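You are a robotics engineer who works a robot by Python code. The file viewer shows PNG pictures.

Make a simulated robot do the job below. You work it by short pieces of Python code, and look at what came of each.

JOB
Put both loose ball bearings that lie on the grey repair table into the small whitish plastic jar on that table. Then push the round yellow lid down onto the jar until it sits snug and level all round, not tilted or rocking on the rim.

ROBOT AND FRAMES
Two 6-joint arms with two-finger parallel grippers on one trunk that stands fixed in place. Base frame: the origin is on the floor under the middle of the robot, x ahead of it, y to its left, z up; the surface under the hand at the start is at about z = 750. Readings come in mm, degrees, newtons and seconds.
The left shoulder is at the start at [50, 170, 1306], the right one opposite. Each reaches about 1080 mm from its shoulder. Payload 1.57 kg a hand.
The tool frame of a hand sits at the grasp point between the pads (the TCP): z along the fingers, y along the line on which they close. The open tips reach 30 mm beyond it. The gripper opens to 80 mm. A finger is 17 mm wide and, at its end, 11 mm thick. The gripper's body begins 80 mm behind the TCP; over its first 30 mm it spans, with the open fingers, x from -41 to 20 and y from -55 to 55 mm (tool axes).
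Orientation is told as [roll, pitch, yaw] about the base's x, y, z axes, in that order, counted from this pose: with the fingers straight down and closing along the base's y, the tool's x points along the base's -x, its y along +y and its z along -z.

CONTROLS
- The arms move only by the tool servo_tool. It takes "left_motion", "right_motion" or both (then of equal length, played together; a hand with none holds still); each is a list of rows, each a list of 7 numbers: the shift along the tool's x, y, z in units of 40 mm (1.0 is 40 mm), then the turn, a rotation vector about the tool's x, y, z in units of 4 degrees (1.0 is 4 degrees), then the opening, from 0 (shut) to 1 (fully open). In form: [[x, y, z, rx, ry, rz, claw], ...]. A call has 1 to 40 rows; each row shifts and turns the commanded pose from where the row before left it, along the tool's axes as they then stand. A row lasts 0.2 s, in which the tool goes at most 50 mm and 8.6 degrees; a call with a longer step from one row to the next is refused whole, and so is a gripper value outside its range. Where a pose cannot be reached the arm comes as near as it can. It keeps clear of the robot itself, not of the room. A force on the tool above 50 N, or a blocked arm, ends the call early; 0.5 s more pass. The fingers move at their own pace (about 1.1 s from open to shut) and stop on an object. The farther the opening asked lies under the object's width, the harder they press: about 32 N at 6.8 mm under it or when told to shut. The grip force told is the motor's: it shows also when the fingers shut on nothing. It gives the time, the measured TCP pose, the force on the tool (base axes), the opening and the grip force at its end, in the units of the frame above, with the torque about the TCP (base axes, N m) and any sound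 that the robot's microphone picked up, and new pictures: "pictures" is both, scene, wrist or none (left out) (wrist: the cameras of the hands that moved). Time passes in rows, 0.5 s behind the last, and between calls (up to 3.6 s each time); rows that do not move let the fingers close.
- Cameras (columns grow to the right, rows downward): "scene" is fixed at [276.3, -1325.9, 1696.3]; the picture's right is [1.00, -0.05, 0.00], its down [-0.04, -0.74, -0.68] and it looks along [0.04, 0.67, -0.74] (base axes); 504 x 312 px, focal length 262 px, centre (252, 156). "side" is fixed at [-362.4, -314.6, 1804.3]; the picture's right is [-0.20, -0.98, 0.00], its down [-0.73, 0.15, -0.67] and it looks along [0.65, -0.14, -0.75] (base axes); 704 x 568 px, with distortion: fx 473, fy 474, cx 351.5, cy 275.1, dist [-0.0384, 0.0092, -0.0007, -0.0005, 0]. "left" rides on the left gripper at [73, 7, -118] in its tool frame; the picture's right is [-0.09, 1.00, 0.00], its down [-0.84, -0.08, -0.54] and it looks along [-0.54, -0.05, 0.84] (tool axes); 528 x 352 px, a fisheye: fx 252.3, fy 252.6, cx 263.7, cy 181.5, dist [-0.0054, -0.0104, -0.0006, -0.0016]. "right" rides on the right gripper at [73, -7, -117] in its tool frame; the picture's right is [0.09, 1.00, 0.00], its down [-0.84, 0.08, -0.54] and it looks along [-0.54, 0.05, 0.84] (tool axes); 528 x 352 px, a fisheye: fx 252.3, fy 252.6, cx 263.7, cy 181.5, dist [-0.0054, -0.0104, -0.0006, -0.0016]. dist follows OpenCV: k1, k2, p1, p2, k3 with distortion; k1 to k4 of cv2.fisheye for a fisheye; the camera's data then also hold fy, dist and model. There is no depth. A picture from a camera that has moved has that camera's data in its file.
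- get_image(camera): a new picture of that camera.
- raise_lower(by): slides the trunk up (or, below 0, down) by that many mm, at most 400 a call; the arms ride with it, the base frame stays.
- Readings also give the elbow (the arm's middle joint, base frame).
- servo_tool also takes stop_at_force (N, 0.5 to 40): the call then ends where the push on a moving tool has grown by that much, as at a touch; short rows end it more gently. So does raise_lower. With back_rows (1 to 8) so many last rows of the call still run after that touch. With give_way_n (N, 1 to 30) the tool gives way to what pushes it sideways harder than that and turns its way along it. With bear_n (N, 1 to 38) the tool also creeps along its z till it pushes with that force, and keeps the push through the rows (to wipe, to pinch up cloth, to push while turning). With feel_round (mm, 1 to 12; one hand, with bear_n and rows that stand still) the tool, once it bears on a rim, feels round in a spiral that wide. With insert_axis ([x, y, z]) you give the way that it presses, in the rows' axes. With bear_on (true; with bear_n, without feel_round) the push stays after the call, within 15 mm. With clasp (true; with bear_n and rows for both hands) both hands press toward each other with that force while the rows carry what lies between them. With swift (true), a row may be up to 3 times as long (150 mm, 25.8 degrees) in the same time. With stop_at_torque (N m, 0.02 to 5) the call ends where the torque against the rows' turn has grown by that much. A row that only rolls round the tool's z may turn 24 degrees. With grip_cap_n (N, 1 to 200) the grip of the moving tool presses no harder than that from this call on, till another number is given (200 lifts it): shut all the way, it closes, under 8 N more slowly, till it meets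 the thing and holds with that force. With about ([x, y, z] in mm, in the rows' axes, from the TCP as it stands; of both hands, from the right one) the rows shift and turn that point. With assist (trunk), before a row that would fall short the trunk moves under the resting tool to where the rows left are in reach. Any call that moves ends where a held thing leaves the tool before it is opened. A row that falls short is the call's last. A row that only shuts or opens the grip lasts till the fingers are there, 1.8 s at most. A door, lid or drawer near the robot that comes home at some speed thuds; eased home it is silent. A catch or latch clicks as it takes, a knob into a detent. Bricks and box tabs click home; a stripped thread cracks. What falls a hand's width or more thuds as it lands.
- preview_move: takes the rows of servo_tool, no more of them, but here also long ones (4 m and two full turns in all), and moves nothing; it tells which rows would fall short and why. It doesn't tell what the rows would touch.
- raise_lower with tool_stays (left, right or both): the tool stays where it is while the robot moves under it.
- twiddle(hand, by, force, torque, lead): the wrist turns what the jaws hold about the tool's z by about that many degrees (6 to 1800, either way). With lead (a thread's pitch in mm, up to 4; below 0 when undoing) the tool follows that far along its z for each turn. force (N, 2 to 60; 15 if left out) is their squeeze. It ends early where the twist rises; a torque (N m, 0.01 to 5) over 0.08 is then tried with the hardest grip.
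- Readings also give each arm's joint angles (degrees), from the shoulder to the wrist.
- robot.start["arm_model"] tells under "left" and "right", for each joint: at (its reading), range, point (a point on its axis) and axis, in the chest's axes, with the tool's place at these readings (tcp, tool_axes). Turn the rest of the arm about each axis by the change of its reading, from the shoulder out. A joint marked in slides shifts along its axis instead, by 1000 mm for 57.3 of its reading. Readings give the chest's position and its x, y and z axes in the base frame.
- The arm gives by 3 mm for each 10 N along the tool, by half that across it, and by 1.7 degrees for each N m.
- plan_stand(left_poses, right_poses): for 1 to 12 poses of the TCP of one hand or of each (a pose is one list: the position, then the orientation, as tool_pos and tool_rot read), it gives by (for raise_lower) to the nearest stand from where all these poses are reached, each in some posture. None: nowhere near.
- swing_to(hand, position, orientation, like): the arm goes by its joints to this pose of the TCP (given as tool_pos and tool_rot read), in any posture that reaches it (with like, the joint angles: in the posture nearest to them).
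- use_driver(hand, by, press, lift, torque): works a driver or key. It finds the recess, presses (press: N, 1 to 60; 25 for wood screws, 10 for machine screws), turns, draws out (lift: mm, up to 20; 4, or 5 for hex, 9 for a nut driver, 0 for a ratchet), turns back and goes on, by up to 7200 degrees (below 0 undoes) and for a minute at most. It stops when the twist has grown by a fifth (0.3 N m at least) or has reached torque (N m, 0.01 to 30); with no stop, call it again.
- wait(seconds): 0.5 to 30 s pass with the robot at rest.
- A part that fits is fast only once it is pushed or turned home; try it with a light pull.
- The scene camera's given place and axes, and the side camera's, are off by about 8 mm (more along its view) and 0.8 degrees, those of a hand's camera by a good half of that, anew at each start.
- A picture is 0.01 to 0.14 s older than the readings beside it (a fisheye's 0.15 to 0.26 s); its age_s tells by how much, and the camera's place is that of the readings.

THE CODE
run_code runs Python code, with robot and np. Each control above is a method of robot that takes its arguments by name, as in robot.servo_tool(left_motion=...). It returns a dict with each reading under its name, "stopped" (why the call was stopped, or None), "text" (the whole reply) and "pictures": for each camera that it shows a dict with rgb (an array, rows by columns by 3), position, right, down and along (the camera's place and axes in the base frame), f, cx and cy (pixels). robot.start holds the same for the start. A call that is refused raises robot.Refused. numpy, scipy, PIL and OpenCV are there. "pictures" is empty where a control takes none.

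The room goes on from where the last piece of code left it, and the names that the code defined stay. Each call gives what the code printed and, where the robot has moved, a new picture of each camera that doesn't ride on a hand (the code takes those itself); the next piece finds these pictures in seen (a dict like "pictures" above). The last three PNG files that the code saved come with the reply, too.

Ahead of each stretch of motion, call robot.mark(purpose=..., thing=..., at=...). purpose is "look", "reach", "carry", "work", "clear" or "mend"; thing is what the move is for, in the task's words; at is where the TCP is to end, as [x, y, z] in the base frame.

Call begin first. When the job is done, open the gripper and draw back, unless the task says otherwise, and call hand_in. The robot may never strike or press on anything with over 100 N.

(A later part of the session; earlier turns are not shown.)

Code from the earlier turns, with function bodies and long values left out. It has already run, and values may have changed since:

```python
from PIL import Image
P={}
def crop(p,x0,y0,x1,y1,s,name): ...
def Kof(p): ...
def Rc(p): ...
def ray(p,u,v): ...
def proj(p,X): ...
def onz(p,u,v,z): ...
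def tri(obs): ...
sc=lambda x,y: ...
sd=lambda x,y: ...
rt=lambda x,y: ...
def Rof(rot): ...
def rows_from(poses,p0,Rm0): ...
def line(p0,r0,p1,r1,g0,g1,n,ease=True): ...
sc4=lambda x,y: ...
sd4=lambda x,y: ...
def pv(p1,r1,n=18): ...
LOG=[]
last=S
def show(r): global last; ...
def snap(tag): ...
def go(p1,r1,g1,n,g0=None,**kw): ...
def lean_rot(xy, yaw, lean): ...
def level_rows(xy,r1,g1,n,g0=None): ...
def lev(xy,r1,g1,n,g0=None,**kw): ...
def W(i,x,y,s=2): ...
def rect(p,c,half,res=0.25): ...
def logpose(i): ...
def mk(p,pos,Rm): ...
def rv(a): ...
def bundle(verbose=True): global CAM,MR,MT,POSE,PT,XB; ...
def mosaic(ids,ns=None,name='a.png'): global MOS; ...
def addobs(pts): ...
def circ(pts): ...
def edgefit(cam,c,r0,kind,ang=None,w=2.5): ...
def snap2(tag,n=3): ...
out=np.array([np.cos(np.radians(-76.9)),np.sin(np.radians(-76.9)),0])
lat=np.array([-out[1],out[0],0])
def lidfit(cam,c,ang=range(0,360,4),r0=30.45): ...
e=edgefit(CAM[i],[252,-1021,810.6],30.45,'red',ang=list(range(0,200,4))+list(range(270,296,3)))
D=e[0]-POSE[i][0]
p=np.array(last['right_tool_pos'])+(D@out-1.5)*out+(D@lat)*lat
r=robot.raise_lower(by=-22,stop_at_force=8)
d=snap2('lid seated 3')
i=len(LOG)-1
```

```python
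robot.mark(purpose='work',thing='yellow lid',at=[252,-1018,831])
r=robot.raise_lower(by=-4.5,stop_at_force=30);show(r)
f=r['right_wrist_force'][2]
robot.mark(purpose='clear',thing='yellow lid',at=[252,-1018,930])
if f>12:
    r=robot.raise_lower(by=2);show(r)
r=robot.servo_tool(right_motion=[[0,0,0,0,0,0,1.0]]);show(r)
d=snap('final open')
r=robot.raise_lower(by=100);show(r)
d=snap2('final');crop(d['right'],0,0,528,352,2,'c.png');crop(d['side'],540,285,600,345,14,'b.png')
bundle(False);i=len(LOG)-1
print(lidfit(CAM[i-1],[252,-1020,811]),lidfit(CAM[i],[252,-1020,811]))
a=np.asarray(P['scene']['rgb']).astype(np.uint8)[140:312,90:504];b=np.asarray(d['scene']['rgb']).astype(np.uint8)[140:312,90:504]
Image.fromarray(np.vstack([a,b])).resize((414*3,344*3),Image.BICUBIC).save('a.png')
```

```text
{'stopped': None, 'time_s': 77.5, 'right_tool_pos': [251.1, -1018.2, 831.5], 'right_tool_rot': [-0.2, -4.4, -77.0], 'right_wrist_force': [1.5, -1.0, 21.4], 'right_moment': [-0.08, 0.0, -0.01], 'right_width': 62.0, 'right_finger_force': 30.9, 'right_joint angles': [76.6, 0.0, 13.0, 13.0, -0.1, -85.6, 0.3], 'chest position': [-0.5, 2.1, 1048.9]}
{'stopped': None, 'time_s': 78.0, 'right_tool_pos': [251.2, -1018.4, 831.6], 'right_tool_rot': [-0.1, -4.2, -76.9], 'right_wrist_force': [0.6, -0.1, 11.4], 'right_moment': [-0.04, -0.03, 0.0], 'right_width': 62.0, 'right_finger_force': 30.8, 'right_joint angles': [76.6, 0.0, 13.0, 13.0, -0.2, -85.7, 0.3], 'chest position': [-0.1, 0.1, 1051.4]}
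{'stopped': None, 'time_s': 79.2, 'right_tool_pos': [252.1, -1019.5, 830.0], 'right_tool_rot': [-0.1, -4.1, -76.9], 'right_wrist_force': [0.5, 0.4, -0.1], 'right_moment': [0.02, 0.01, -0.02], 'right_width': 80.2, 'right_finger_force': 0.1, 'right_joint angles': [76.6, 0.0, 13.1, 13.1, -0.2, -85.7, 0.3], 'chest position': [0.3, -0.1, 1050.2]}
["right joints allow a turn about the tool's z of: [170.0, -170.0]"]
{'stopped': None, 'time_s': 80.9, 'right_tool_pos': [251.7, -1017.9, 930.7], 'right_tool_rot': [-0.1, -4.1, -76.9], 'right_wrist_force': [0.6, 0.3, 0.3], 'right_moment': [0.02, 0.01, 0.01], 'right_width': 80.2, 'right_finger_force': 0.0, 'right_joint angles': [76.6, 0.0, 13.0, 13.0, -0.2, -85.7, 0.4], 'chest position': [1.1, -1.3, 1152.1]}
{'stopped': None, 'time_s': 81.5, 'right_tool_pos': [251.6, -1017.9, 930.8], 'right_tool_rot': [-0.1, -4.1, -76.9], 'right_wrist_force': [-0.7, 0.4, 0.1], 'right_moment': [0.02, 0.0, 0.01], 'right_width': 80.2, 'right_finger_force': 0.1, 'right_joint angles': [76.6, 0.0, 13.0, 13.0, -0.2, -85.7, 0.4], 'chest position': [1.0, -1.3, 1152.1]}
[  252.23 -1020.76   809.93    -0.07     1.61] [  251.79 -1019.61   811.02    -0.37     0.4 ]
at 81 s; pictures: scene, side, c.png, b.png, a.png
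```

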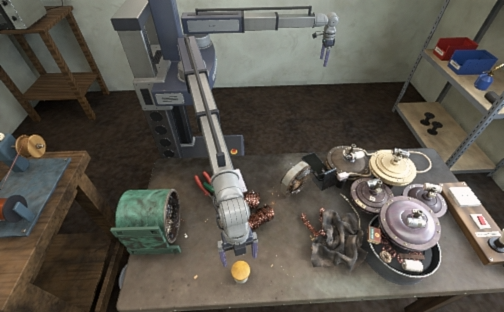

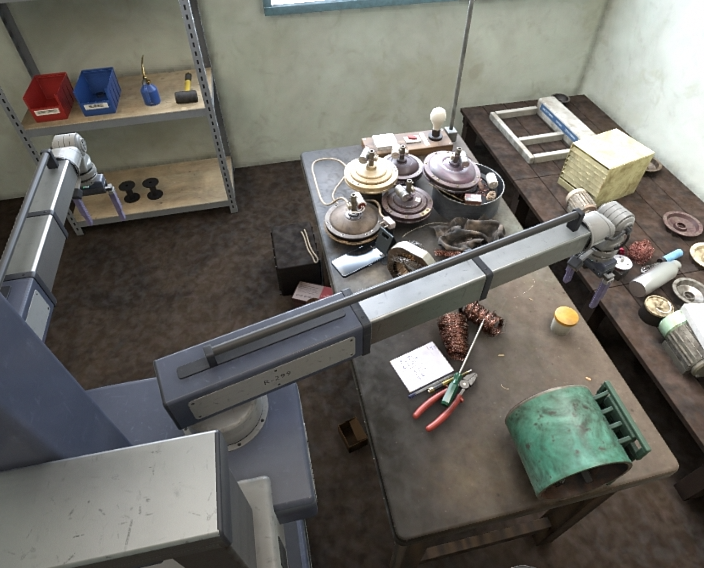

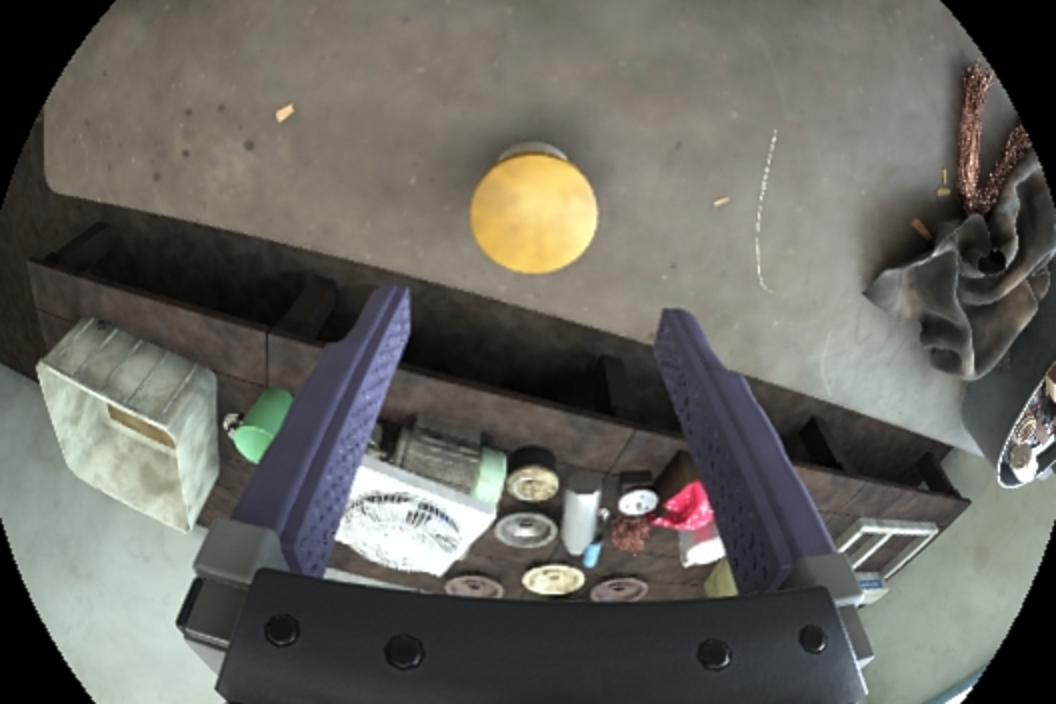

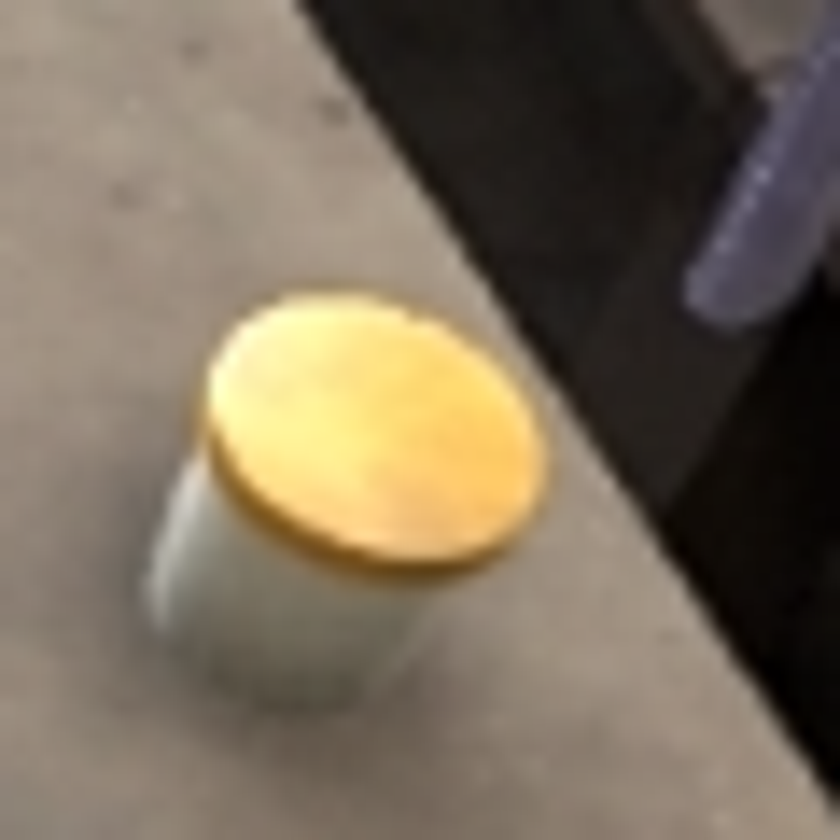

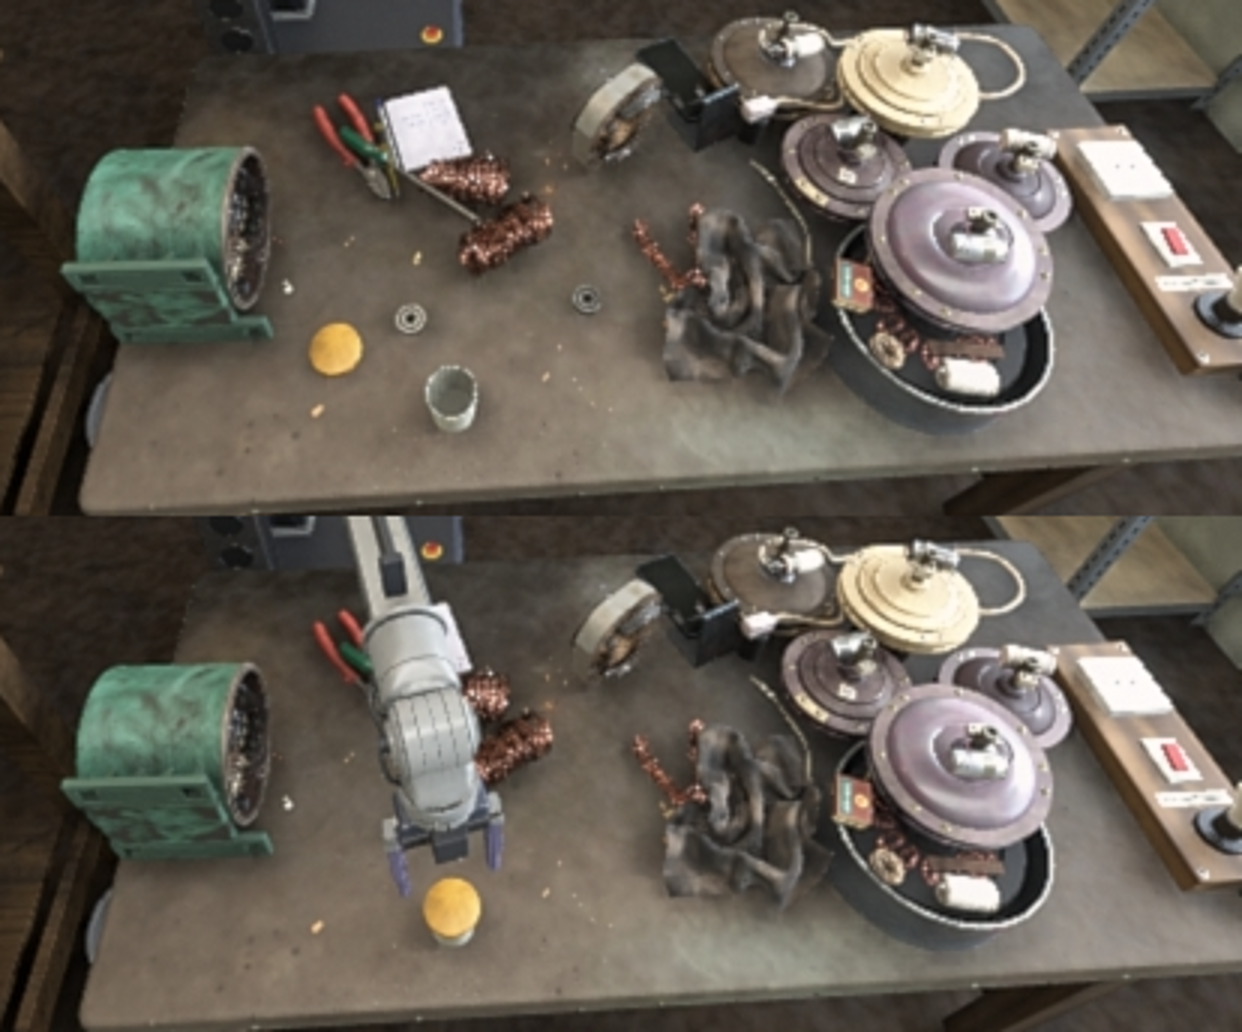

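Request:
hand_in()

```text
Handed in.
```

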